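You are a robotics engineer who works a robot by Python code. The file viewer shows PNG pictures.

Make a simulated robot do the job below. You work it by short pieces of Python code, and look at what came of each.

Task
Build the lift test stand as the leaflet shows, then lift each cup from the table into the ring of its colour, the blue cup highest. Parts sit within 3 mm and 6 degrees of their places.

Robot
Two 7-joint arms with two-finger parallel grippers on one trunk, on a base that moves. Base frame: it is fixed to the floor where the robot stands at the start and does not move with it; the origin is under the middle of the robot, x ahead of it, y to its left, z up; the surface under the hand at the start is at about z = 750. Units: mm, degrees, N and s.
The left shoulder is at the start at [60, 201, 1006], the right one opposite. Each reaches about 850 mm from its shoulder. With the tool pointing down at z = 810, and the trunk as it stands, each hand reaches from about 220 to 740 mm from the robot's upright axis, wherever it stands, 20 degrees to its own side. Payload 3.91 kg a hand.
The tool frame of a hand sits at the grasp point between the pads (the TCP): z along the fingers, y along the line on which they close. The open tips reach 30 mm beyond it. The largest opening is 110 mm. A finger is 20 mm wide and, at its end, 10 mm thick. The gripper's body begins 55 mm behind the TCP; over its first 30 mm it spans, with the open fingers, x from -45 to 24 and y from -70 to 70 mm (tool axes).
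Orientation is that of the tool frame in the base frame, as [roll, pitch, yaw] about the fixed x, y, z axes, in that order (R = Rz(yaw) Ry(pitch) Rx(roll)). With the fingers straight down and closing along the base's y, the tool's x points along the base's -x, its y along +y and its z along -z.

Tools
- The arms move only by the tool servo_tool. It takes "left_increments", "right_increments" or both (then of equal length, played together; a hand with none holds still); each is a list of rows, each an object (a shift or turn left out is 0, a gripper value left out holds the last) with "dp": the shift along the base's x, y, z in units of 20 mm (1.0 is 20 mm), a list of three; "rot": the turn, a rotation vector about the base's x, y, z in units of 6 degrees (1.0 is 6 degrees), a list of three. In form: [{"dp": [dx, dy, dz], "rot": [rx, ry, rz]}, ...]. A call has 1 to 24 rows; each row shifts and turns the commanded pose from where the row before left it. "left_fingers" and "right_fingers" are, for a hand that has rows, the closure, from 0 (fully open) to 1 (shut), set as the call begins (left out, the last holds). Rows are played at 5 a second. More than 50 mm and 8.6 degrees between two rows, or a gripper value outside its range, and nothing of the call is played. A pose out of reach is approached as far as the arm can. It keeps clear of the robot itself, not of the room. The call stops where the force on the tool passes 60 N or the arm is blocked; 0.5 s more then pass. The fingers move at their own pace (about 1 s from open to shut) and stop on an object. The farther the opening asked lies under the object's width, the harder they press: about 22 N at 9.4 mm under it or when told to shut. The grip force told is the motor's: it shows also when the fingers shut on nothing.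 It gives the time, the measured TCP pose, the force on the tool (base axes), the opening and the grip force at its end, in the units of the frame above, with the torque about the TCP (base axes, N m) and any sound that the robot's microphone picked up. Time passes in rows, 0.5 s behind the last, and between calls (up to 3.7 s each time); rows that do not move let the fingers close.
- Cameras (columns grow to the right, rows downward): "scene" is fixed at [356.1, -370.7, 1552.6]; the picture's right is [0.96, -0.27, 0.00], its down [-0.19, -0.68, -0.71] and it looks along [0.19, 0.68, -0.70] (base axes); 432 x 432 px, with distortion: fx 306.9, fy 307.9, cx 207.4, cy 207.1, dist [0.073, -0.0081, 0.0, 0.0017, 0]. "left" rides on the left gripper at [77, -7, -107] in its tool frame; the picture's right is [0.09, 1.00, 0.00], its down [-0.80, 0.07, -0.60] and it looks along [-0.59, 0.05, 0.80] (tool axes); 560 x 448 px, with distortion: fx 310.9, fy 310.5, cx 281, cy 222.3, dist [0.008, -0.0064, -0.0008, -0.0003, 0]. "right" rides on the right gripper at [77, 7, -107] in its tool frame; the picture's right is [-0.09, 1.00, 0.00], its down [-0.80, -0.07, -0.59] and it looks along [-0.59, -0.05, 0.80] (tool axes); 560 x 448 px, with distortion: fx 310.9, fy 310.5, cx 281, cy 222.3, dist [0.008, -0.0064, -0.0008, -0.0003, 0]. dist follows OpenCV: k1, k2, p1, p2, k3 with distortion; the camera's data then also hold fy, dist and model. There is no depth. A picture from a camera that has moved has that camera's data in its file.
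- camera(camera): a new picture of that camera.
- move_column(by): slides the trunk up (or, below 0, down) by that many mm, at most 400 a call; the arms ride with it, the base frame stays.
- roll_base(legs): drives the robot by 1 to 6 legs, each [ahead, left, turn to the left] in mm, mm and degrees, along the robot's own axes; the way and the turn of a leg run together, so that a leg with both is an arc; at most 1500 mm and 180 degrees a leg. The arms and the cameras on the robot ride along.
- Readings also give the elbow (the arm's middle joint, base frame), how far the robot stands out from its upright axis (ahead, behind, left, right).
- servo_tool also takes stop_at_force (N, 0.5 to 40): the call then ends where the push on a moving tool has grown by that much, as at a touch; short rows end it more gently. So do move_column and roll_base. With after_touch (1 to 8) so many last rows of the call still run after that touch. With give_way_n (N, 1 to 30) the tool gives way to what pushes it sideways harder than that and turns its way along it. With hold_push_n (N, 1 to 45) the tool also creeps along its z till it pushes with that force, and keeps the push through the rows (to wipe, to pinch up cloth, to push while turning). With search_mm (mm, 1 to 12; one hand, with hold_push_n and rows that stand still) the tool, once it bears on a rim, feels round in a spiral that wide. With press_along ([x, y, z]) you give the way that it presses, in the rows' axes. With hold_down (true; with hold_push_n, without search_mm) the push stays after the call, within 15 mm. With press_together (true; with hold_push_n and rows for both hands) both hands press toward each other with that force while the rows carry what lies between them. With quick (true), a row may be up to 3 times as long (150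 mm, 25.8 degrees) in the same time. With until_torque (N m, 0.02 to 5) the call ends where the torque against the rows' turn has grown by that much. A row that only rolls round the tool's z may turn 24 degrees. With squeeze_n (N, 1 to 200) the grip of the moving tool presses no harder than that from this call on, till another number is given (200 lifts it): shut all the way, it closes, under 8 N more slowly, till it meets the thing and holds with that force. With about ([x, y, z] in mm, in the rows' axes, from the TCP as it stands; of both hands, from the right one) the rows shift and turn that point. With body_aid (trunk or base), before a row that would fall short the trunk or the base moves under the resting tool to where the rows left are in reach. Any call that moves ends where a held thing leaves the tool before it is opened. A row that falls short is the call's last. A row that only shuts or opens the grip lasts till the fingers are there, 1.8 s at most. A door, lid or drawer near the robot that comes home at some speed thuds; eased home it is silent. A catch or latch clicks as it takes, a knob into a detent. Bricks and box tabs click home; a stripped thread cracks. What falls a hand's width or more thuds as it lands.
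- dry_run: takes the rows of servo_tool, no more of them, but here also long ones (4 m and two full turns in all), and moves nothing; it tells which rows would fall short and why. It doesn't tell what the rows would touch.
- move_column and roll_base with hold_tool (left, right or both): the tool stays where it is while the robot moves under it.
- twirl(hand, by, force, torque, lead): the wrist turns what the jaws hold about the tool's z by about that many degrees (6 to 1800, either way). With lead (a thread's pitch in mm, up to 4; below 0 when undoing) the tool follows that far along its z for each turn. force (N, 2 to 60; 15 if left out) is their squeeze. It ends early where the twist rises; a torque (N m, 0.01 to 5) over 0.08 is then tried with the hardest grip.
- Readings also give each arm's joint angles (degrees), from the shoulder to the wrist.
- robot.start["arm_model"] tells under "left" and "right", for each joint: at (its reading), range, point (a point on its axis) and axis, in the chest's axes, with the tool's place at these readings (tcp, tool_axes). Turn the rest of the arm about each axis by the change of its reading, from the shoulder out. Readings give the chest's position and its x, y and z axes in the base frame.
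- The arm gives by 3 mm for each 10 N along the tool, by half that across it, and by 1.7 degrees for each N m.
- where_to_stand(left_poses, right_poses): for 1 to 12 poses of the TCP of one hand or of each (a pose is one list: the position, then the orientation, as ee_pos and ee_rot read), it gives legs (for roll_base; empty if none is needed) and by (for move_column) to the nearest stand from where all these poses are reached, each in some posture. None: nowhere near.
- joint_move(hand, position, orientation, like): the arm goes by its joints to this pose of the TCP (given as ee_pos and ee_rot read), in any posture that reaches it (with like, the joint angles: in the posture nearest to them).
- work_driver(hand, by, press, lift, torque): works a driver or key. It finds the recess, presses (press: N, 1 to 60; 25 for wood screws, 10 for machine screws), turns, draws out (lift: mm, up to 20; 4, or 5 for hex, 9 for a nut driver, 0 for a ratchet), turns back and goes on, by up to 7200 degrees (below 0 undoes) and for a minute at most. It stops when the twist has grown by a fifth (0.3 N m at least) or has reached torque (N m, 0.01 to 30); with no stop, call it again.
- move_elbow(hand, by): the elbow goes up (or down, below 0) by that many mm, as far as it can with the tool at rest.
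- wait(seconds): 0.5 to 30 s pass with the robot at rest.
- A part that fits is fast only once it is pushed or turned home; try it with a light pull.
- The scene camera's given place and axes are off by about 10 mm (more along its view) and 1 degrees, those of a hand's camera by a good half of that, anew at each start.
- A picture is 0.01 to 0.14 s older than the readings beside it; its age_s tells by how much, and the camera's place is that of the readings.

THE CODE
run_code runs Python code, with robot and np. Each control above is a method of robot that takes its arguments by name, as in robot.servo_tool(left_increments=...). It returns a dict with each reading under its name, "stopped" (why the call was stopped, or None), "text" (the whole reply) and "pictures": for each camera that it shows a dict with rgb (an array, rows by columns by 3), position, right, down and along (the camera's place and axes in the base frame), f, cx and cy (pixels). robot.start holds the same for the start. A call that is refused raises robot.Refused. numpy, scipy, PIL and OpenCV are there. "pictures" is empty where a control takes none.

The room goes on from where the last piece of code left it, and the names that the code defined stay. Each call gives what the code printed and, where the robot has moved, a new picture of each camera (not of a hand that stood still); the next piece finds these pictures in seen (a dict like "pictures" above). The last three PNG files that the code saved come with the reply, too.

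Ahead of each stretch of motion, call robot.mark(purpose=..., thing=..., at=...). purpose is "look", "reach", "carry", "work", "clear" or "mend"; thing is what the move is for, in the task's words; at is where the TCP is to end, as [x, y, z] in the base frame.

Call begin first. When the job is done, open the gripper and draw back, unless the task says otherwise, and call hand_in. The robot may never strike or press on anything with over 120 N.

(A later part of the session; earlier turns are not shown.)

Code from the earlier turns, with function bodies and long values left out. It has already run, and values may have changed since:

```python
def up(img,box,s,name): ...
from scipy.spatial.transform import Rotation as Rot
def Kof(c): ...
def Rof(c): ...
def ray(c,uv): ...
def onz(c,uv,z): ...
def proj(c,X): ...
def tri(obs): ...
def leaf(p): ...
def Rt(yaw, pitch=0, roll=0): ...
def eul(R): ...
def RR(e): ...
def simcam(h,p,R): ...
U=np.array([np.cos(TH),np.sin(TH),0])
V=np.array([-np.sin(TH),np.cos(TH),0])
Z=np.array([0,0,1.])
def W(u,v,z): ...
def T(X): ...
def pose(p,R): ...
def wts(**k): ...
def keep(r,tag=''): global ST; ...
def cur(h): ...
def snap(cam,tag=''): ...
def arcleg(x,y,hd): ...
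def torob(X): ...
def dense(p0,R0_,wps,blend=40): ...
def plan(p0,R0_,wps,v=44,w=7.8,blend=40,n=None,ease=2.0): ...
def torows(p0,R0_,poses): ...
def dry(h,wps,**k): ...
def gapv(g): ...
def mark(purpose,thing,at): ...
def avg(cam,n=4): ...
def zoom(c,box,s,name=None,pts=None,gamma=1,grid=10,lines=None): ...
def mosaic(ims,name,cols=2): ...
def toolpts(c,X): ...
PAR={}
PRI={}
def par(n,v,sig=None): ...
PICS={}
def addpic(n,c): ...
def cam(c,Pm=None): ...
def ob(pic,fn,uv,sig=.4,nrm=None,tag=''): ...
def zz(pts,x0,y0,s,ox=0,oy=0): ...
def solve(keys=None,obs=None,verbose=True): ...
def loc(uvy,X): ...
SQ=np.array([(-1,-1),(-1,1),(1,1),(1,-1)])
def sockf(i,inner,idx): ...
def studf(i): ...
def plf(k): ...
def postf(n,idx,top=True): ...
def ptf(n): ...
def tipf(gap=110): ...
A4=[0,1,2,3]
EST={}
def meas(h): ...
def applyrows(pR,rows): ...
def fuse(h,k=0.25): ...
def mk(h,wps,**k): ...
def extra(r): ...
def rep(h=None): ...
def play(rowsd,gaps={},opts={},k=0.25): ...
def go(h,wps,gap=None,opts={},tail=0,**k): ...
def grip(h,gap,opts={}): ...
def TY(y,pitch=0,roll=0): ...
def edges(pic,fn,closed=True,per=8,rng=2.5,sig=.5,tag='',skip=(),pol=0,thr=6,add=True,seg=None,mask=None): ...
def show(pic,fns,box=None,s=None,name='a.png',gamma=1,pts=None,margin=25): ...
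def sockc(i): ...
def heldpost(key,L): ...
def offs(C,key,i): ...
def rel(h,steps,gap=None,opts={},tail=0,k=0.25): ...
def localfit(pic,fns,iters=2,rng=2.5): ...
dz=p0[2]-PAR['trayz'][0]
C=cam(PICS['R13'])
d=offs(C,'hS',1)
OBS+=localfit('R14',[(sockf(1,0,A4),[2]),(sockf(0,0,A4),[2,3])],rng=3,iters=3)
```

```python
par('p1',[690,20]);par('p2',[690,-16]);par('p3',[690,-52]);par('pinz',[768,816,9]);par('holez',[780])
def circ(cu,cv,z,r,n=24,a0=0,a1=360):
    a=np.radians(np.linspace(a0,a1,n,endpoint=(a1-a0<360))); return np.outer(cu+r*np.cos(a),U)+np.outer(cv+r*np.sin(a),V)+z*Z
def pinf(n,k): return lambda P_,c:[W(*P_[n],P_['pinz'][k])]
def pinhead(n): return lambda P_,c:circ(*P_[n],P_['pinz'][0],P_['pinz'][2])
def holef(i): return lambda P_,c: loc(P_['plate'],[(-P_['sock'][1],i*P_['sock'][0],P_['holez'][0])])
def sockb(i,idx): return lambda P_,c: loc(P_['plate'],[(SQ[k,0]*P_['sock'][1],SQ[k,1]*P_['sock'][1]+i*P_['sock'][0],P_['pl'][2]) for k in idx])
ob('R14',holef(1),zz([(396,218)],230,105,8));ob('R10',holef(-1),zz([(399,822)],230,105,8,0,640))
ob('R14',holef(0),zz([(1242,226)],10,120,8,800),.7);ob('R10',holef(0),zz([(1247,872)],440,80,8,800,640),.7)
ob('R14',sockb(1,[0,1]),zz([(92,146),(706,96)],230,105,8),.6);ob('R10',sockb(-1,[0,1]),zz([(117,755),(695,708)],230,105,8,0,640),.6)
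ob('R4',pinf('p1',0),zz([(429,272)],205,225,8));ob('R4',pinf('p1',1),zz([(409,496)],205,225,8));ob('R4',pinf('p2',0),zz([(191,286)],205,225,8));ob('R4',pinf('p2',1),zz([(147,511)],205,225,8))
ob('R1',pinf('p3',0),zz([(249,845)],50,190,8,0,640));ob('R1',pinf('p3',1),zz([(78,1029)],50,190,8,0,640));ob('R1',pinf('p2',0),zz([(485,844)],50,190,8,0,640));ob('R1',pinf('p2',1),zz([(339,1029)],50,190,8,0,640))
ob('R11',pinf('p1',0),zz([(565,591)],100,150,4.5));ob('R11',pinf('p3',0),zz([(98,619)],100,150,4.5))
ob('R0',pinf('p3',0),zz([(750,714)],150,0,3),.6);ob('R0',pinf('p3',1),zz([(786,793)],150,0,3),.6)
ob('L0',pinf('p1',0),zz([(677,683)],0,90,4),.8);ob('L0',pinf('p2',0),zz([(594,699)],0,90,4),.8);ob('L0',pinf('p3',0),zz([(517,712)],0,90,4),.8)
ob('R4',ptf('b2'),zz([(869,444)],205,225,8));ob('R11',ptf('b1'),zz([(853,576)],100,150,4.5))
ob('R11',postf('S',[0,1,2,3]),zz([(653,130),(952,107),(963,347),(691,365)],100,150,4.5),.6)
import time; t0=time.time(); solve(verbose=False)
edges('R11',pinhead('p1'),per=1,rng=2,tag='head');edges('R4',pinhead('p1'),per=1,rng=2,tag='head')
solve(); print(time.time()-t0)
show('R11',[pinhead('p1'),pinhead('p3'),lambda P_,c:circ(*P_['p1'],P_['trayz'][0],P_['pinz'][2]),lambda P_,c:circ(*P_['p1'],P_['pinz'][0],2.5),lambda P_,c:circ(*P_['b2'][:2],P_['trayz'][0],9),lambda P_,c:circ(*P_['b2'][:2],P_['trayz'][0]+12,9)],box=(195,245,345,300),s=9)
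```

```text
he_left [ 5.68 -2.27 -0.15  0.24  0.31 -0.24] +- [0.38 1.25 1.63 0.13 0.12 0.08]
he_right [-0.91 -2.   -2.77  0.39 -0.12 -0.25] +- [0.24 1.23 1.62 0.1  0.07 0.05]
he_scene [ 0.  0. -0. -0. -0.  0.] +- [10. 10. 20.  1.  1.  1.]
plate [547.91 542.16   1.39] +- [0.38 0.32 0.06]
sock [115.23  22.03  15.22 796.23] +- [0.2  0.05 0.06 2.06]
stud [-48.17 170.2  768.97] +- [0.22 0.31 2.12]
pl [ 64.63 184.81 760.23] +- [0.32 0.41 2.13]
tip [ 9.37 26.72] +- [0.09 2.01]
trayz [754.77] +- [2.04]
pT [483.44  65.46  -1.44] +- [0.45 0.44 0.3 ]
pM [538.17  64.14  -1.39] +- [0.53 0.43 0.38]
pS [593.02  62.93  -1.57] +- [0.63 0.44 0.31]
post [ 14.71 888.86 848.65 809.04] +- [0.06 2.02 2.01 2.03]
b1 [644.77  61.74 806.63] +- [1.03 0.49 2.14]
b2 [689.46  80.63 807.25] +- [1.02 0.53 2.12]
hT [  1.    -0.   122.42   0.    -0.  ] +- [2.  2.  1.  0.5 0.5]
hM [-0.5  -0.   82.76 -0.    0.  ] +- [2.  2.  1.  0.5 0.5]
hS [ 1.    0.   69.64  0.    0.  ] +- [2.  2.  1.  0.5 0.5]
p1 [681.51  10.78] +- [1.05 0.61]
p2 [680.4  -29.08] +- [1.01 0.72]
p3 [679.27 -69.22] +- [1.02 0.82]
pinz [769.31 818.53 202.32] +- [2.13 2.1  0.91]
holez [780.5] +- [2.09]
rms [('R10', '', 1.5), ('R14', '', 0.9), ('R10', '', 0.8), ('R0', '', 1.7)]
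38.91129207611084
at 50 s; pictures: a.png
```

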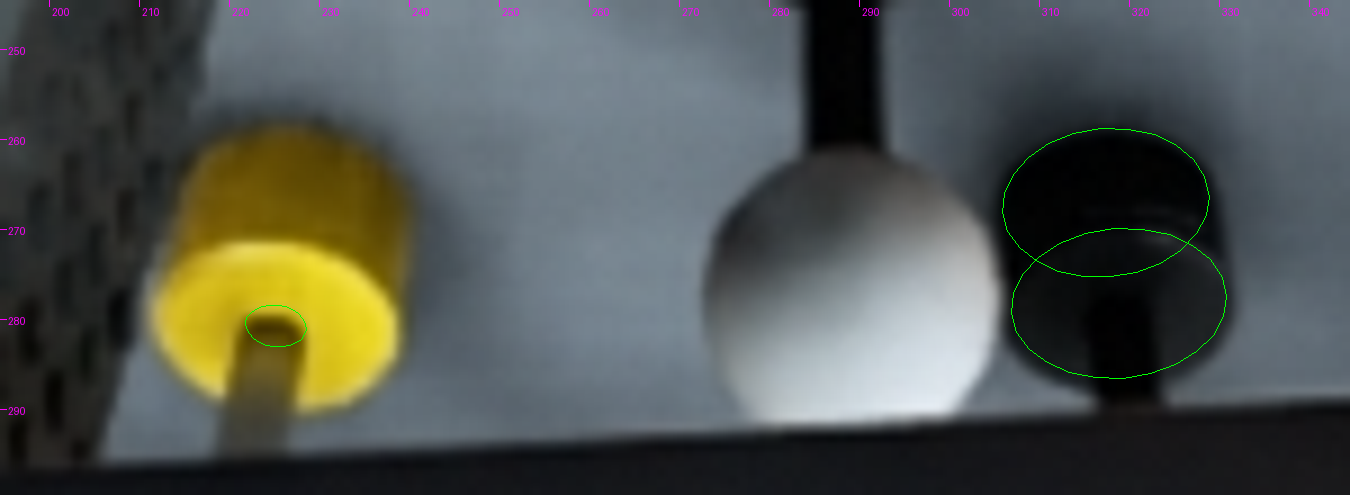

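```python
OBS[:]=[o for o in OBS if o['tag']!='head']
PAR['pinz'][2]=10; PRI['pinz']=(PAR['pinz'].copy(),np.array([10,10,2.]))
o=[edges('R11',pinhead('p1'),per=1,rng=2,tag='head'),edges('R4',pinhead('p1'),per=1,rng=2,tag='head'),edges('R4',pinhead('p2'),per=1,rng=2,tag='head'),edges('R1',pinhead('p3'),per=1,rng=2,tag='head'),edges('R1',pinhead('p2'),per=1,rng=2,tag='head')]
solve(['p1','p2','p3','pinz','n_R11','n_R4','n_R1'])
show('R11',[pinhead('p1'),pinhead('p3'),lambda P_,c:circ(*P_['p1'],P_['trayz'][0],P_['pinz'][2]),lambda P_,c:circ(*P_['p1'],P_['pinz'][0],3),lambda P_,c:circ(*P_['b2'][:2],P_['trayz'][0],10),lambda P_,c:circ(*P_['b2'][:2],P_['trayz'][0]+12,10)],box=(195,245,345,300),s=9)
def holec(i,r): return lambda P_,c: loc(P_['plate'],[(-P_['sock'][1],i*P_['sock'][0]+r*np.cos(a),P_['holez'][0]+r*np.sin(a)) for a in np.linspace(0,6.28,20)])
show('R14',[holec(1,3.3)],s=12,name='b.png',gamma=.5)
```

```text
p1 [681.6  10.7] +- [0.54 0.25]
p2 [680.5 -29.2] +- [0.48 0.36]
p3 [679.42 -69.22] +- [0.48 0.42]
pinz [769.2  818.49  10.12] +- [0.55 0.53 0.09]
rms [('R10', '', 1.5), ('R14', '', 0.9), ('R10', '', 0.8), ('R0', '', 1.7)]
at 50 s; pictures: a.png, b.png
```

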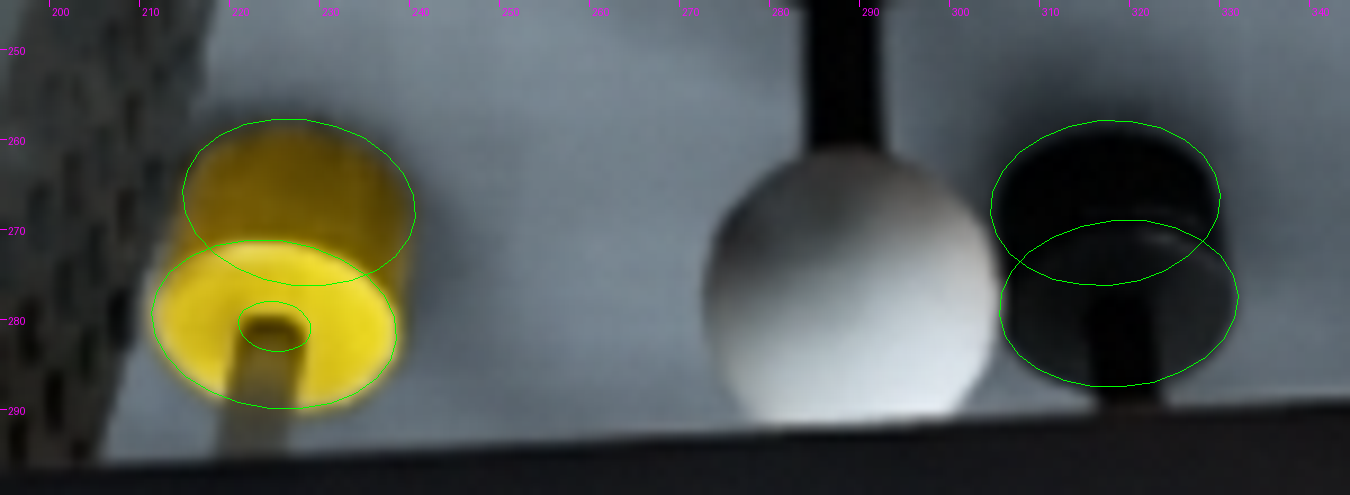

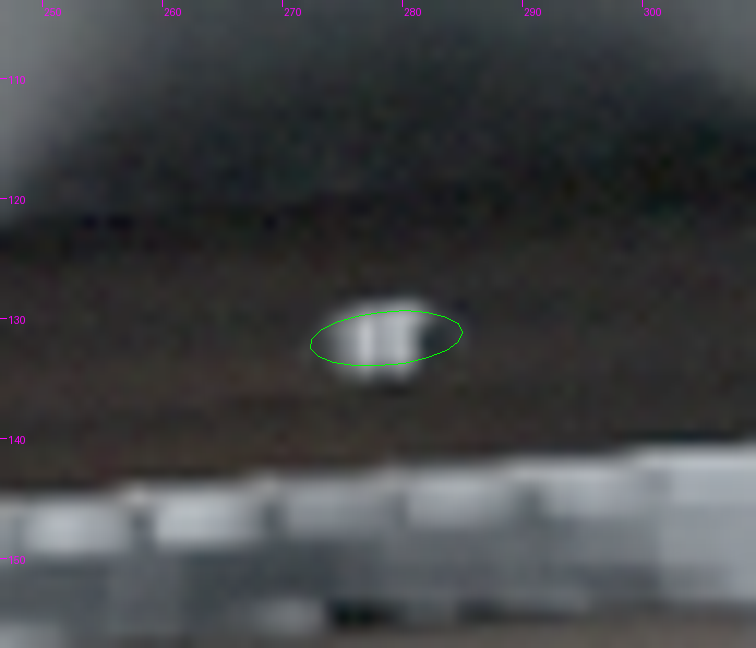

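```python
AL=30; HEADL=np.array([-5.5,0,21.5]); HEADR=np.array([0,0,56.])
yP=PAR['plate'][2]
def lpose_ins(i,back):  # left TCP with the pin head's face 'back' mm before the socket's face
    R=TY(yP,AL); hc=loc(PAR['plate'],[(-PAR['sock'][1]-7-back,i*PAR['sock'][0],PAR['holez'][0])])[0]; return hc-R@HEADL,R
def hand_over(c,yaw,bl):
    RL=TY(yaw,bl); RRr=TY(yaw+180,90+AL-bl); return (c-RL@HEADL,RL),(c-RRr@HEADR,RRr)
def longrows(h,wps): p,R=EST[h]; return torows(p,R,wps)
def dry2(Lw=None,Rw=None):
    a={}
    if Lw: a['left_increments']=longrows('left',Lw)
    if Rw: a['right_increments']=longrows('right',Rw)
    try: print(robot.dry_run(**a)['text'][:900])
    except Exception as e: print('ERR',e)
for c,yaw,bl in [(W(520,400,980),-68,60),(W(540,380,980),-55,55),(W(560,330,960),-55,60)]:
    HL,HR=hand_over(c,yaw,bl); pre=(HL[0]-HL[1][:,2]*40,HL[1]); l0=EST['left']
    print(T(c),yaw,bl,'robot frame',torob(c))
    pk=(W(*PAR['p1'],818),TY(yaw+180-20)); pku=(W(*PAR['p1'],900),TY(yaw+180-20))
    dry2([l0,l0,l0,l0,pre,HL,HL,(lpose_ins(1,70)[0]+[0,0,100],TY(yP,AL)),lpose_ins(1,60),lpose_ins(1,0),lpose_ins(0,60),lpose_ins(0,0),lpose_ins(-1,60),lpose_ins(-1,0)],
         [(EST['right'][0]+[0,0,130],EST['right'][1]),pku,pk,pku,HR,HR,pku,pku,pku,pku,pku,pku,pku,pku])
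```

```text
[520. 400. 980.] -68 60 robot frame [397.89 -67.41 980.  ]
every row is in reach
[540. 380. 980.] -55 55 robot frame [408.89 -93.46 980.  ]
every row is in reach
[560. 330. 960.] -55 60 robot frame [ 408.61 -147.31  960.  ]
every row is in reach
at 50 s; pictures: scene
```

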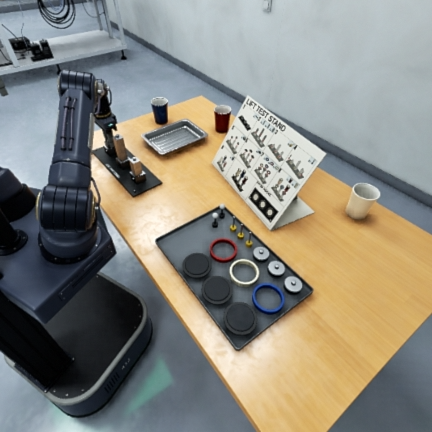

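```python
C=cam(PICS['R14']); EST['right']=((C['p']+EST['right'][0])/2,EST['right'][1])
p0=T(EST['right'][0]); PY=100
mark('clear','short post',W(p0[0],p0[1],900))
rel('right',[(0,0,0)]*2,gap=44)
u,v=PAR['p1']
mark('reach','pin',W(u,v,820))
go('right',[(W(p0[0],p0[1],985),TY(yP)),(W(u-20,v+60,960),TY(PY-8)),(W(u,v,875),TY(PY))],blend=[40,50])
addpic('R15',snap('right'))
def pinsil(n):
    return lambda P_,c:[W(*P_[n],P_['pinz'][0]),W(*P_[n],P_['pinz'][1])]
show('R15',[pinhead(n) for n in('p1','p2','p3')]+[pinsil(n) for n in('p1','p2','p3')]+[ptf('b1'),ptf('b2')],s=4)
```

```text
t 50.5 right T [547.29 657.07 831.2 ] meas-est [ 0.15 -0.87  0.62] [-0.1 -0.   0. ] F(uvz) [-0.51 -0.77  0.  ] M [ 0.01 -0.01  0.  ] gap 44.5 grip 0.0 q [-39.6, 74.6, -6.2, 51.8, -10.7, 66.5, 63.1]
t 56.0 right T [680.33  10.5  876.7 ] meas-est [-1.27 -0.2   1.7 ] [ 0.13  0.43 -0.1 ] F(uvz) [-0.07  0.67  0.7 ] M [0.01 0.02 0.01] gap 44.5 grip 0.1 q [30.7, 25.2, -7.0, 90.7, -16.2, 53.5, -106.0]
at 56 s; pictures: scene, right, a.png
```

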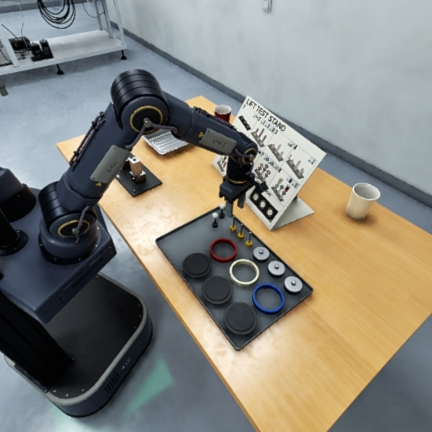

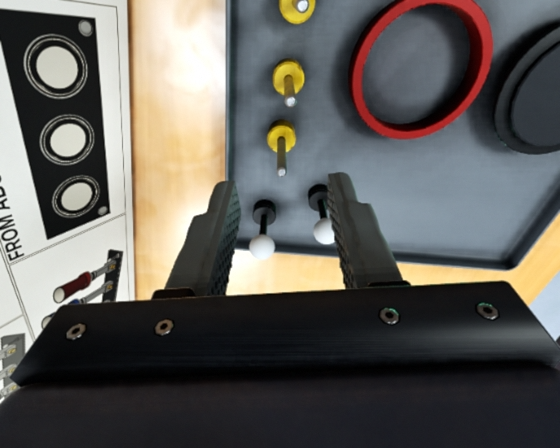

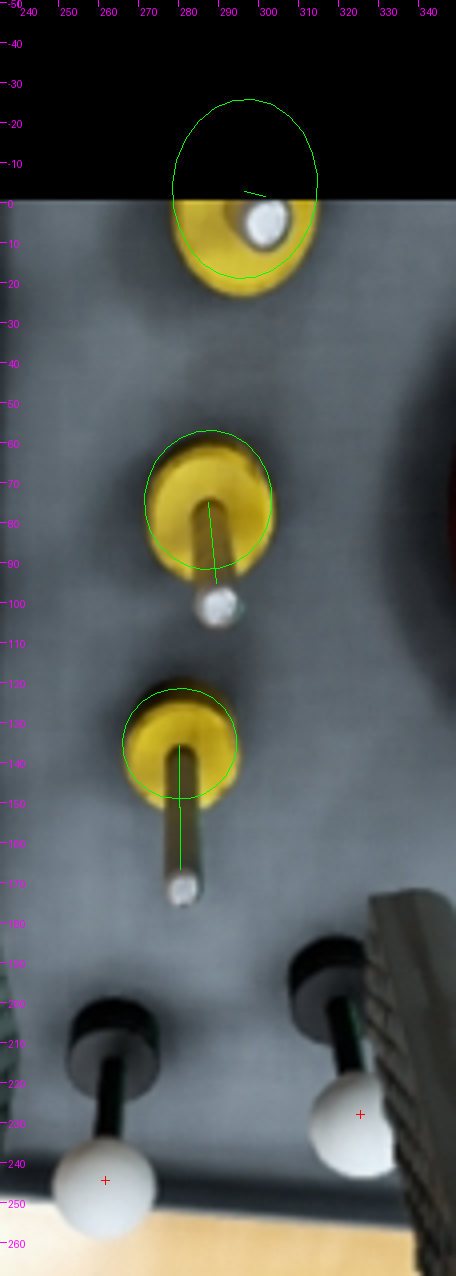

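```python
Z15=lambda pts: zz(pts,236,-50,4)
ob('R15',pinf('p1',1),Z15([(183,889)]));ob('R15',pinf('p2',1),Z15([(219,607)]));ob('R15',pinf('p3',1),Z15([(267,223)]),.6)
ob('R15',ptf('b2'),Z15([(105,1189)]));ob('R15',ptf('b1'),Z15([(363,1125)]),.8)
solve(['n_R15'],verbose=2,obs=[o for o in OBS if o['pic']=='R15'])
for n in('p1','p2','p3'): edges('R15',pinhead(n),per=1,rng=2.5,tag='head')
par('rR',[605,-37]);par('rW',[603,-139]);par('rB',[600,-241]);par('ring',[42,35,769],np.array([5,5,8.]))
par('f1',[502,-36]);par('f2',[500,-136]);par('f3',[497,-236]);par('plat',[44,764,35,768],np.array([5,8,5,8.]))
par('c1',[687,-124]);par('c2',[685,-189]);par('c3',[682,-254]);par('cell',[25,778,788],np.array([5,8,8.]))
def ringf(n,k): return lambda P_,c:circ(*P_[n],P_['ring'][2],P_['ring'][k],36)
def platf(n,k): return lambda P_,c:circ(*P_[n],P_['plat'][2*k+1],P_['plat'][2*k],36)
def cellf(n): return lambda P_,c:circ(*P_[n],P_['cell'][1],P_['cell'][0],36)
def cellp(n): return lambda P_,c:[W(*P_[n],P_['cell'][2])]
ALLC=[ringf(n,k) for n in('rR','rW','rB') for k in(0,1)]+[platf(n,k) for n in('f1','f2','f3') for k in(0,1)]+[cellf(n) for n in('c1','c2','c3')]+[cellp(n) for n in('c1','c2','c3')]
show('R0',ALLC,s=4.5,margin=8,gamma=.7);show('R4',ALLC,box=(0,70,260,300),s=4.5,name='b.png',gamma=.7);show('R15',ALLC,box=(330,0,560,180),s=4.5,name='c.png',gamma=.7)
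```

```text
n_R15 [ 1.33 -2.12 -0.15 -0.01 -0.02  0.03] +- [0.27 0.28 0.34 0.08 0.08 0.07]
rms [('R15', '', 0.6)]
at 56 s; pictures: a.png, b.png, c.png
```

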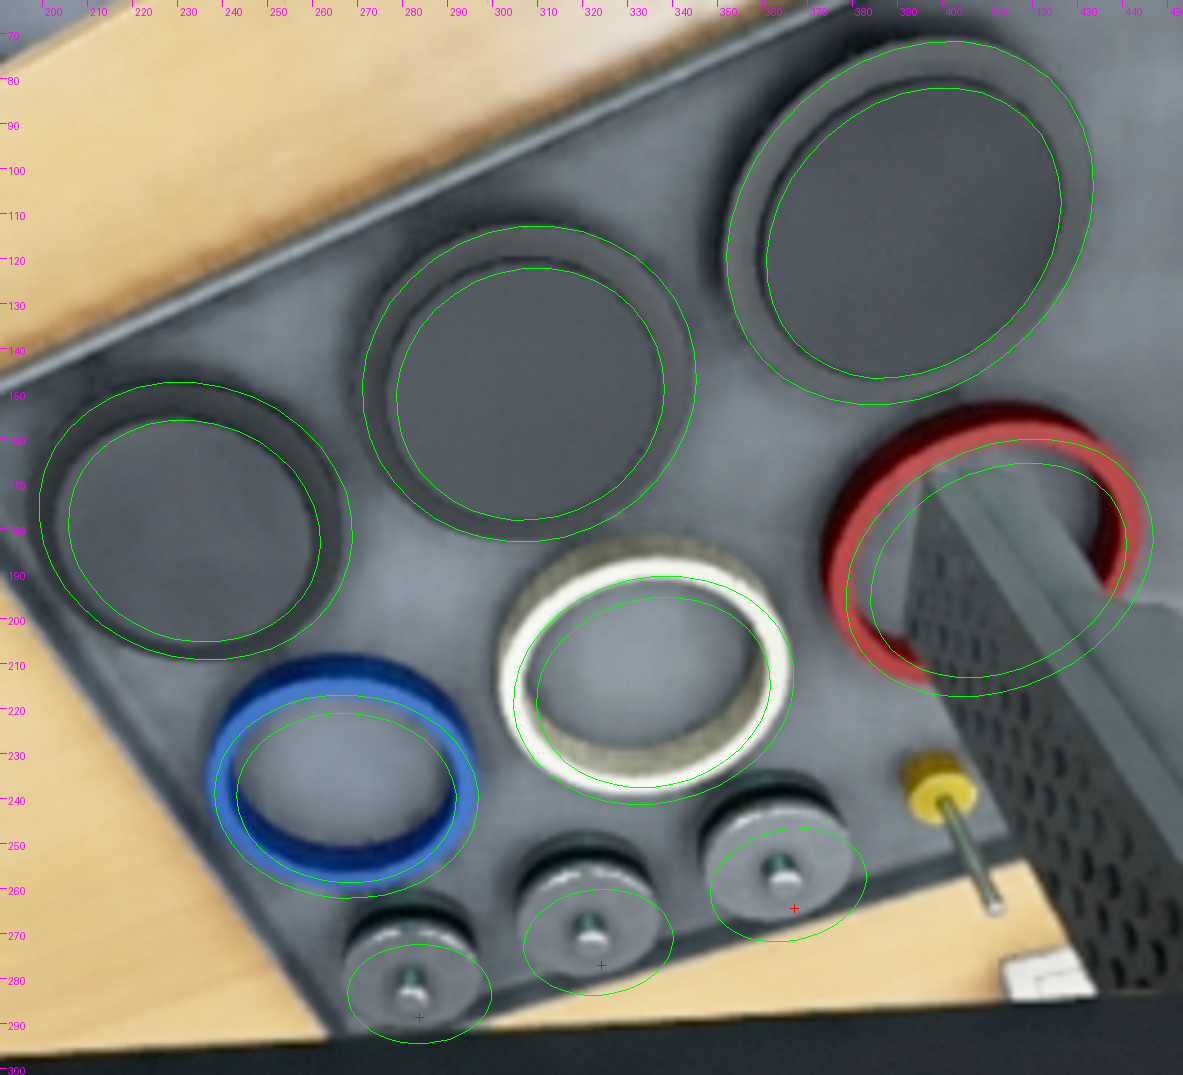

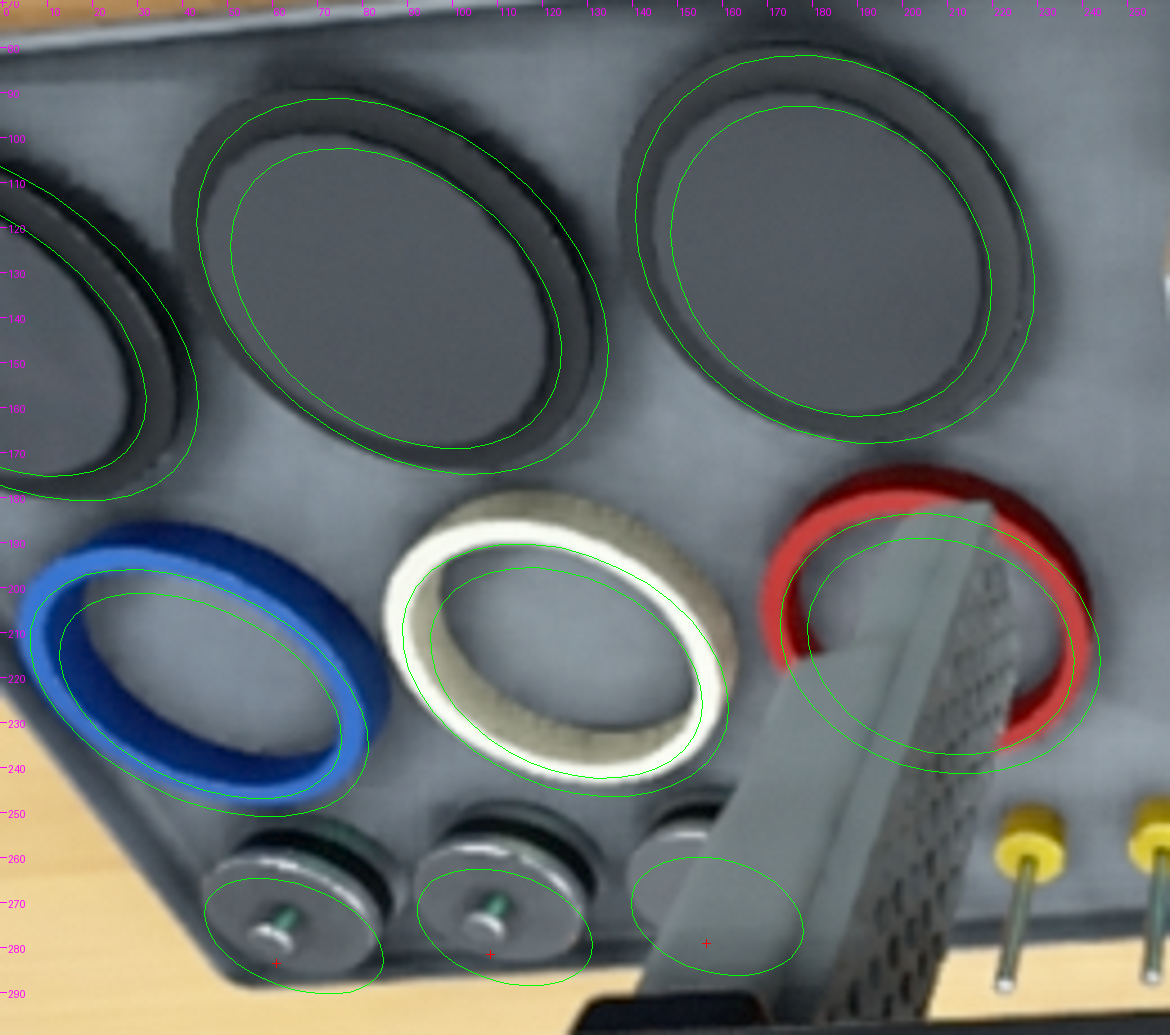

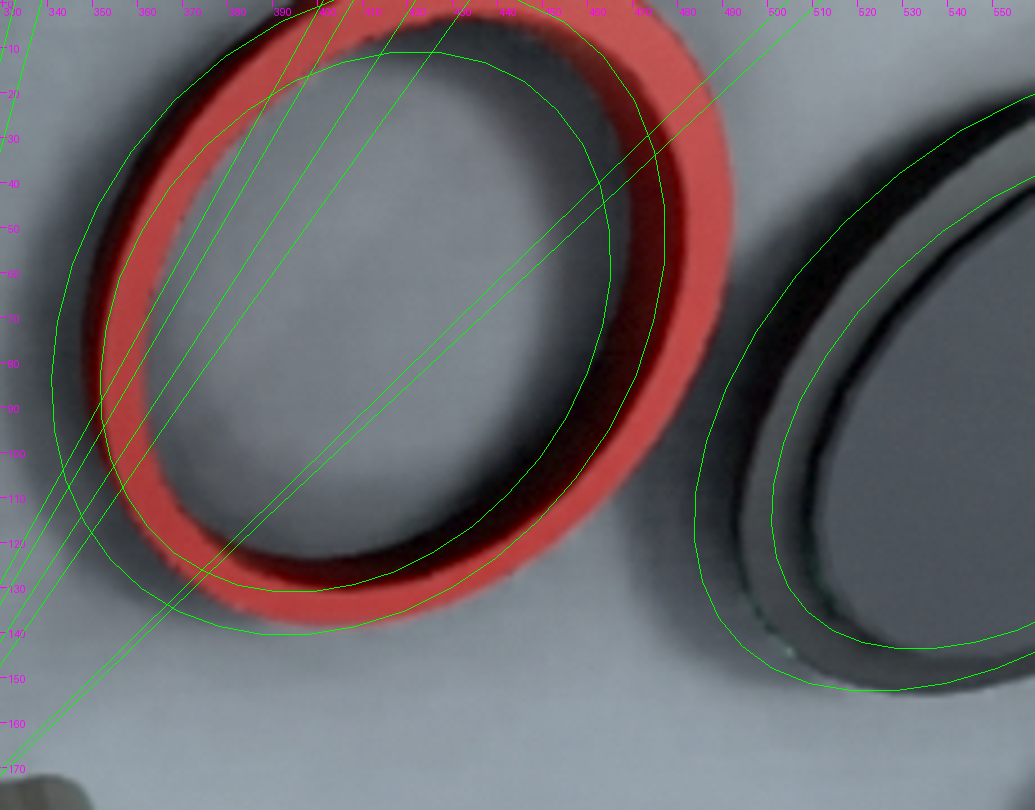

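```python
def oncirc(pic,fn,uv,sig=1,add=True):
    """points known to lie on a projected curve: pair each with its nearest curve point"""
    C=cam(PICS[pic]); X=np.array(fn(PAR,C)); n=len(X); tt=np.arange(0,n,.05); i0=tt.astype(int); fr=(tt-i0)[:,None]
    q=proj(C,X[i0]*(1-fr)+X[(i0+1)%n]*fr); uv=np.array(uv,float); j=np.argmin(np.linalg.norm(q[None]-uv[:,None],axis=2),1)
    tg=q[(j+10)%len(q)]-q[(j-10)%len(q)]; nr=np.c_[-tg[:,1],tg[:,0]]; nr/=np.linalg.norm(nr,axis=1,keepdims=True)
    a,b,f=i0[j],(i0[j]+1)%n,fr[j]
    def f2(P_,c_): Y=np.array(fn(P_,c_)); return Y[a]*(1-f)+Y[b]*f
    return dict(pic=pic,fn=f2,uv=uv,sig=sig,nrm=nr,tag='man')
z0=lambda p:zz(p,191,63,4.5); z4=lambda p:zz(p,0,70,4.5); z15=lambda p:zz(p,330,0,4.5)
MAN=[('R0',ringf('rW',0),z0([(660,556),(499,678),(640,795),(792,665)])),('R0',ringf('rW',1),z0([(660,578),(523,680),(640,776),(767,665)])),
('R0',ringf('rB',0),z0([(341,678),(208,780),(345,888),(473,790)])),('R0',ringf('rR',0),z0([(1020,421),(826,580),(1144,515),(900,679)])),
('R4',ringf('rW',0),z4([(515,519),(383,612),(600,785),(722,695)])),('R4',ringf('rB',0),z4([(130,546),(16,630),(260,803),(363,735)])),('R4',ringf('rR',0),z4([(900,489),(761,595),(1090,650)])),
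('R15',ringf('rR',0),z15([(733,215),(320,627),(100,390)])),('R15',ringf('rR',1),z15([(686,230),(330,590),(144,380),(470,17)])),
('R0',platf('f1',1),z0([(945,86),(766,260),(880,378),(1061,200)])),('R0',platf('f2',1),z0([(535,267),(395,395),(525,520),(663,385)])),('R0',platf('f3',1),z0([(180,420),(68,525),(205,641),(318,540)])),
('R4',platf('f1',1),z4([(790,95),(654,220),(850,414),(985,290)])),('R4',platf('f2',1),z4([(330,136),(209,235),(440,447),(546,345)])),('R15',platf('f1',1),z15([(816,520),(950,652),(950,260)])),
('R4',platf('f1',0),z4([(800,50),(618,205),(1026,290),(860,440)])),('R15',platf('f1',0),z15([(740,525),(930,697),(940,205)])),('R0',platf('f1',0),z0([(950,40),(726,260),(875,404),(1093,190)])),
('R0',cellf('c1'),z0([(706,868),(854,856),(780,808),(778,920)])),('R0',cellf('c2'),z0([(516,925),(660,912),(585,975)])),('R0',cellf('c3'),z0([(345,975),(480,975)])),
('R4',cellf('c2'),z4([(414,885),(520,961),(585,915),(480,848)])),('R4',cellf('c3'),z4([(204,895),(315,977),(270,862)]))]
ob('R0',cellp('c1'),z0([(785,878)]));ob('R0',cellp('c2'),z0([(593,937)]));ob('R0',cellp('c3'),z0([(413,993)]));ob('R4',cellp('c2'),z4([(485,926)]));ob('R4',cellp('c3'),z4([(272,937)]));ob('R1',cellp('c1'),zz([(133,890)],0,0,4),.6)
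RK=['rR','rW','rB','ring','f1','f2','f3','plat','c1','c2','c3','cell']
for it in range(4): solve(RK,OBS[-6:]+[oncirc(*m) for m in MAN],verbose=(it==3))
man=[oncirc(*m) for m in MAN]
for pic,ns in (('R0',['rW','rB']),('R4',['rW','rB']),('R5',['rW','rB']),('R15',['rR']),('R1',['rR']),('R7',['rR'])):
    for n in ns:
        for k in(0,1): edges(pic,ringf(n,k),per=1,rng=2,tag='ring',thr=10)
for pic,ns in (('R0',['f1','f2','f3']),('R4',['f1','f2']),('R5',['f1'])):
    for n in ns: edges(pic,platf(n,1),per=1,rng=1.5,tag='plat',thr=3)
OBS+=man
for k in ('hT','hM','hS'): PAR.pop(k,None)
solve(verbose=2)
```

```text
rR [597.98 -39.74] +- [0.37 0.31]
rW [ 596.27 -139.36] +- [0.76 0.6 ]
rB [ 593.6  -239.55] +- [0.87 0.92]
ring [ 42.82  36.56 769.83] +- [0.24 0.3  0.69]
f1 [498.97 -36.94] +- [0.3 0.3]
f2 [ 497.01 -136.07] +- [0.6  0.64]
f3 [ 494.81 -234.42] +- [0.98 0.98]
plat [ 43.33 770.26  34.9  772.57] +- [0.3  0.73 0.23 0.63]
c1 [ 676.97 -123.45] +- [0.78 0.49]
c2 [ 675.82 -188.03] +- [0.8  0.55]
c3 [ 674.27 -252.88] +- [0.78 0.67]
cell [ 23.82 777.23 784.6 ] +- [0.43 0.88 0.62]
rms []
he_left [ 5.7  -2.8   0.47  0.23  0.3  -0.25] +- [0.38 1.1  1.41 0.13 0.11 0.07]
he_right [-0.81 -2.77 -2.19  0.3  -0.15 -0.27] +- [0.2  1.06 1.4  0.07 0.06 0.05]
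he_scene [ 0. -0.  0. -0. -0.  0.] +- [10. 10. 20.  1.  1.  1.]
plate [547.94 542.12   1.4 ] +- [0.36 0.31 0.06]
sock [115.27  22.04  15.22 795.36] +- [0.19 0.05 0.06 1.79]
stud [-48.17 170.23 768.07] +- [0.22 0.3  1.86]
pl [ 64.63 184.83 759.45] +- [0.32 0.41 1.86]
tip [ 9.37 27.55] +- [0.09 1.73]
trayz [754.69] +- [1.76]
pT [483.28  65.64  -1.44] +- [0.35 0.37 0.3 ]
pM [537.92  64.3   -1.42] +- [0.39 0.35 0.37]
pS [592.69  63.1   -1.54] +- [0.45 0.35 0.31]
post [ 14.67 888.54 848.45 808.99] +- [0.05 1.74 1.73 1.73]
b1 [644.16  61.93 806.71] +- [0.62 0.4  1.76]
b2 [689.29  80.76 806.92] +- [0.6  0.44 1.75]
n_R0 [-0.39  0.59 -0.17 -0.   -0.    0.06] +- [0.54 0.6  0.35 0.06 0.06 0.06]
n_R1 [ 0.4  -0.41  0.    0.01  0.02 -0.06] +- [0.37 0.5  0.28 0.06 0.05 0.05]
n_R2 [-0.3  -0.64  0.07 -0.    0.02  0.01] +- [0.46 0.47 0.3  0.06 0.07 0.05]
n_L0 [ 0.49  0.29  0.1   0.01 -0.06  0.02] +- [0.58 0.6  0.35 0.07 0.08 0.07]
n_L1 [-0.47 -0.14 -0.1  -0.02  0.06 -0.01] +- [0.68 0.66 0.38 0.07 0.07 0.07]
n_R4 [-1.01  0.38  0.24 -0.   -0.01  0.05] +- [0.39 0.41 0.33 0.06 0.05 0.05]
n_R5 [-0.06  0.42 -0.01  0.01  0.04 -0.01] +- [0.44 0.46 0.34 0.07 0.06 0.06]
n_R6 [ 0.29 -0.75 -0.39 -0.04  0.01 -0.03] +- [0.41 0.46 0.26 0.07 0.07 0.05]
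n_R7 [-0.07  0.32  0.24  0.   -0.04  0.01] +- [0.48 0.46 0.36 0.07 0.07 0.08]
n_R8 [-0.13 -0.53 -0.16 -0.04  0.    0.03] +- [0.37 0.4  0.31 0.08 0.08 0.06]
n_R9 [ 0.21  0.27 -0.1  -0.01 -0.01  0.01] +- [0.37 0.39 0.3  0.07 0.08 0.06]
n_R10 [ 0.26  0.67  0.39  0.04 -0.01 -0.01] +- [0.35 0.38 0.3  0.08 0.08 0.06]
n_R11 [ 0.22 -0.11 -0.08  0.01  0.02  0.  ] +- [0.42 0.4  0.34 0.07 0.07 0.07]
n_R12 [-0.42  0.56  0.03  0.02  0.01 -0.02] +- [0.42 0.46 0.3  0.08 0.07 0.06]
n_R13 [ 0.21  0.36  1.13 -0.02 -0.06  0.03] +- [0.42 0.45 0.39 0.08 0.08 0.06]
n_R14 [ 0.17 -0.16 -0.51 -0.01  0.05  0.03] +- [0.4  0.44 0.3  0.07 0.08 0.06]
p1 [680.92  11.11] +- [0.56 0.41]
p2 [679.85 -28.64] +- [0.57 0.44]
p3 [679.04 -68.66] +- [0.58 0.5 ]
pinz [769.57 819.05  10.04] +- [1.73 1.73 0.05]
holez [779.64] +- [1.82]
n_R15 [ 0.46 -1.56 -0.33  0.02  0.02 -0.02] +- [0.62 0.51 0.33 0.07 0.07 0.07]
rR [597.91 -38.95] +- [0.48 0.44]
rW [ 596.28 -138.71] +- [0.56 0.56]
rB [ 593.94 -238.35] +- [0.64 0.73]
ring [ 42.35  36.29 770.19] +- [0.1  0.09 1.72]
f1 [498.78 -36.55] +- [0.42 0.43]
f2 [ 496.4  -135.85] +- [0.51 0.58]
f3 [ 494.32 -235.68] +- [0.62 0.79]
plat [ 43.35 770.37  35.04 773.12] +- [0.32 1.88 0.1  1.74]
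c1 [ 676.36 -122.75] +- [1.01 0.74]
c2 [ 675.46 -187.2 ] +- [1.07 0.85]
c3 [ 674.03 -251.94] +- [1.08 1.02]
cell [ 23.76 777.68 784.99] +- [0.43 1.92 1.82]
rms [('R10', '', 1.5), ('R14', '', 0.9), ('R10', '', 0.8), ('R0', '', 1.8), ('R15', 'man', 1.6)]
at 56 s; pictures: none, as the robot has not moved
```

```python
C=cam(PICS['R15']); print(T(C['p']),T(EST['right'][0]))
EST['right']=((C['p']+EST['right'][0])/2,EST['right'][1])
u,v=PAR['p1']
mark('reach','pin',W(u,v,820))
go('right',[(W(u,v,820),TY(PY))],gap=24,v=30)
grip('right',0)
addpic('R16',snap('right'))
```

```text
[680.8    8.68 875.54] [681.28  10.65 875.42]
t 57.1 right T [680.    12.44 819.8 ] meas-est [-0.93  1.33 -0.2 ] [ 0.12 -0.08 -0.  ] F(uvz) [ 0.98  0.06 -0.7 ] M [ 0.03 -0.   -0.03] gap 23.2 grip 0.0 q [32.6, 31.0, -7.2, 92.7, -16.6, 44.9, -105.6]
t 58.1 right T [680.18  12.37 819.7 ] meas-est [-0.51  0.93 -0.25] [ 0.09 -0.06 -0.  ] F(uvz) [-1.04  0.07  0.9 ] M [ 0.   -0.04  0.05] gap 5.1 grip 21.5 q [32.6, 31.1, -7.2, 92.6, -16.6, 45.0, -105.6]
at 58 s; pictures: scene, right
```

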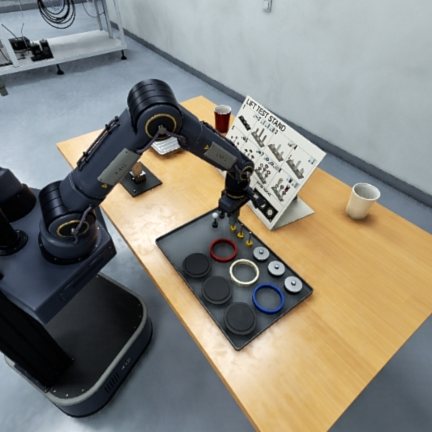

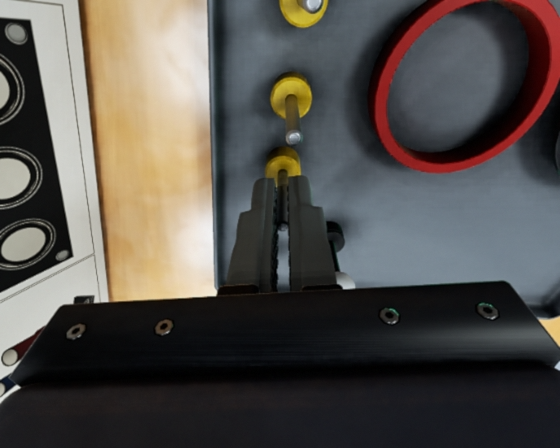

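```python
HEADR=np.array([1,0,57.5]); HC=W(540,370,980)
HL,HR=hand_over(HC,-55,58); preL=(HL[0]-HL[1][:,2]*40,HL[1])
def both(Lw,Rw,gl=None,gr=None,bl=40,br=40,opts={},delayL=0,delayR=0):
    n=max(len(mk('left',Lw,blend=bl))+delayL,len(mk('right',Rw,blend=br))+delayR); z=[{'dp':[0,0,0]}]
    return play({'left':z*delayL+mk('left',Lw,blend=bl,n=n-delayL),'right':z*delayR+mk('right',Rw,blend=br,n=n-delayR)},{'left':gl,'right':gr},opts)
p0=T(EST['right'][0])
mark('carry','pin',HR[0])
both([preL],[(W(p0[0],p0[1],925),TY(PY)),HR],gl=44,br=35)
addpic('R17',snap('right'));addpic('L3',snap('left'))
```

```text
t 62.3 left T [ 509.18  412.23 1009.  ] meas-est [ 0.77 -2.88  1.07] [-0.14  0.03  0.23] F(uvz) [-1.17  0.87  0.2 ] M [-0.    0.02 -0.03] gap 44.4 grip 0.1 q [-5.4, 21.7, 19.7, 119.6, 59.4, 25.0, -108.9]
t 62.3 right T [ 569.18  327.98 1008.5 ] meas-est [ 0.33 -0.81  0.62] [0.11 0.19 0.18] F(uvz) [0.59 0.42 0.  ] M [ 0.01 -0.01 -0.01] gap 5.1 grip 22.3 q [25.6, 26.4, 17.5, 96.9, 30.7, 80.1, -120.5]
at 62 s; pictures: scene, right, left
```

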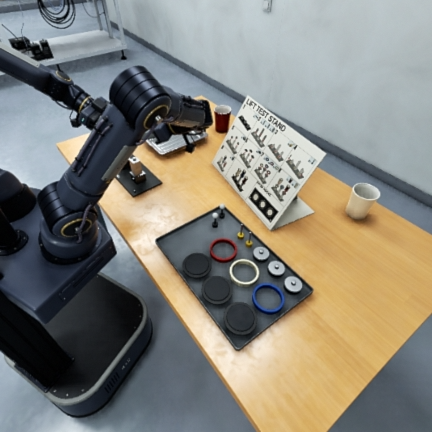

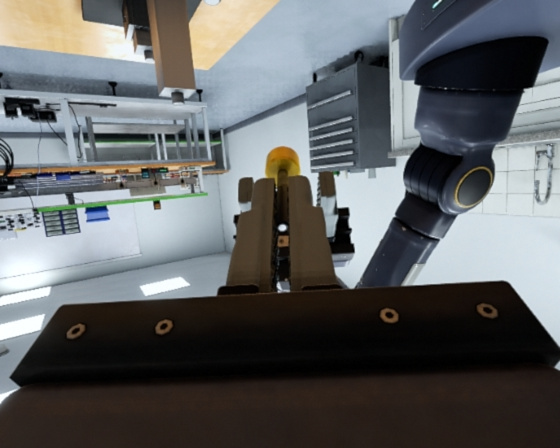

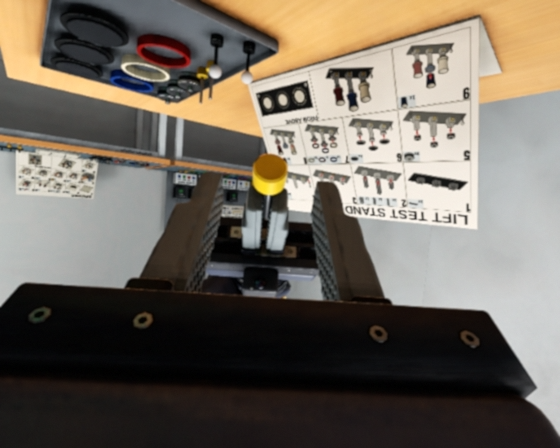

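```python
def cyl(cen,ax,r,n=24):
    ax=ax/np.linalg.norm(ax); a=np.cross(ax,[0,1,0.]); a/=np.linalg.norm(a); b=np.cross(ax,a); t=np.linspace(0,2*np.pi,n,endpoint=False)
    return cen+r*(np.outer(np.cos(t),a)+np.outer(np.sin(t),b))
par('inR',[1,0,57.5,0,0],np.array([1.5,.4,.7,1,.3]))
def inR(P_,key='inR'):
    x,y,z,ry,rx=P_[key]; ax=Rot.from_euler('xy',[rx,ry],degrees=True).apply([0,0,-1.]); return np.array([x,y,z]),ax
def handof(pic,P_): return cam(PICS[pic],P_)
def rpin(s,r,pic,key='inR'):
    def f(P_,c):
        h,ax=inR(P_,key); X=cyl(h+ax*s,ax,r) if r else [h+ax*s]; return toolpts(handof(pic,P_),X)
    return f
def otips(pic,gap): return lambda P_,c: tipf(gap)(P_,handof(pic,P_))[[0,1,3,2]]
a=show('R17',[rpin(7.2,10,'R17'),rpin(-7.2,10,'R17'),rpin(56.7,0,'R17'),otips('L3',44.4)],box=(225,135,345,245),s=7,gamma=.7,name=None)
b=show('L3',[rpin(7.2,10,'R17'),rpin(-7.2,10,'R17'),otips('R17',5.1),otips('L3',44.4)],box=(205,135,325,245),s=7,gamma=.7,name=None)
mosaic([a,b,zoom(PICS['R17'],(225,135,345,245),7),zoom(PICS['L3'],(205,135,325,245),7)],'a.png')
show('L3',[ringf(n,0) for n in('rR','rW','rB')]+[ptf('b1'),ptf('b2'),pinf('p2',1),pinf('p3',1),pinhead('p2')]+[platf(n,1) for n in('f1','f2','f3')],box=(40,0,290,120),s=6,name='b.png')
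def instop(i,L): return lambda P_,c: loc(P_['plate'],[(a*15,b*15+i*P_['sock'][0],P_['pl'][2]+L) for a,b in SQ])
show('R17',[instop(0,134.3),instop(1,54.4),sockf(1,0,A4),studf(1)],box=(90,0,230,115),s=7,name='c.png',gamma=.7)
```

```text
at 62 s; pictures: a.png, b.png, c.png
```

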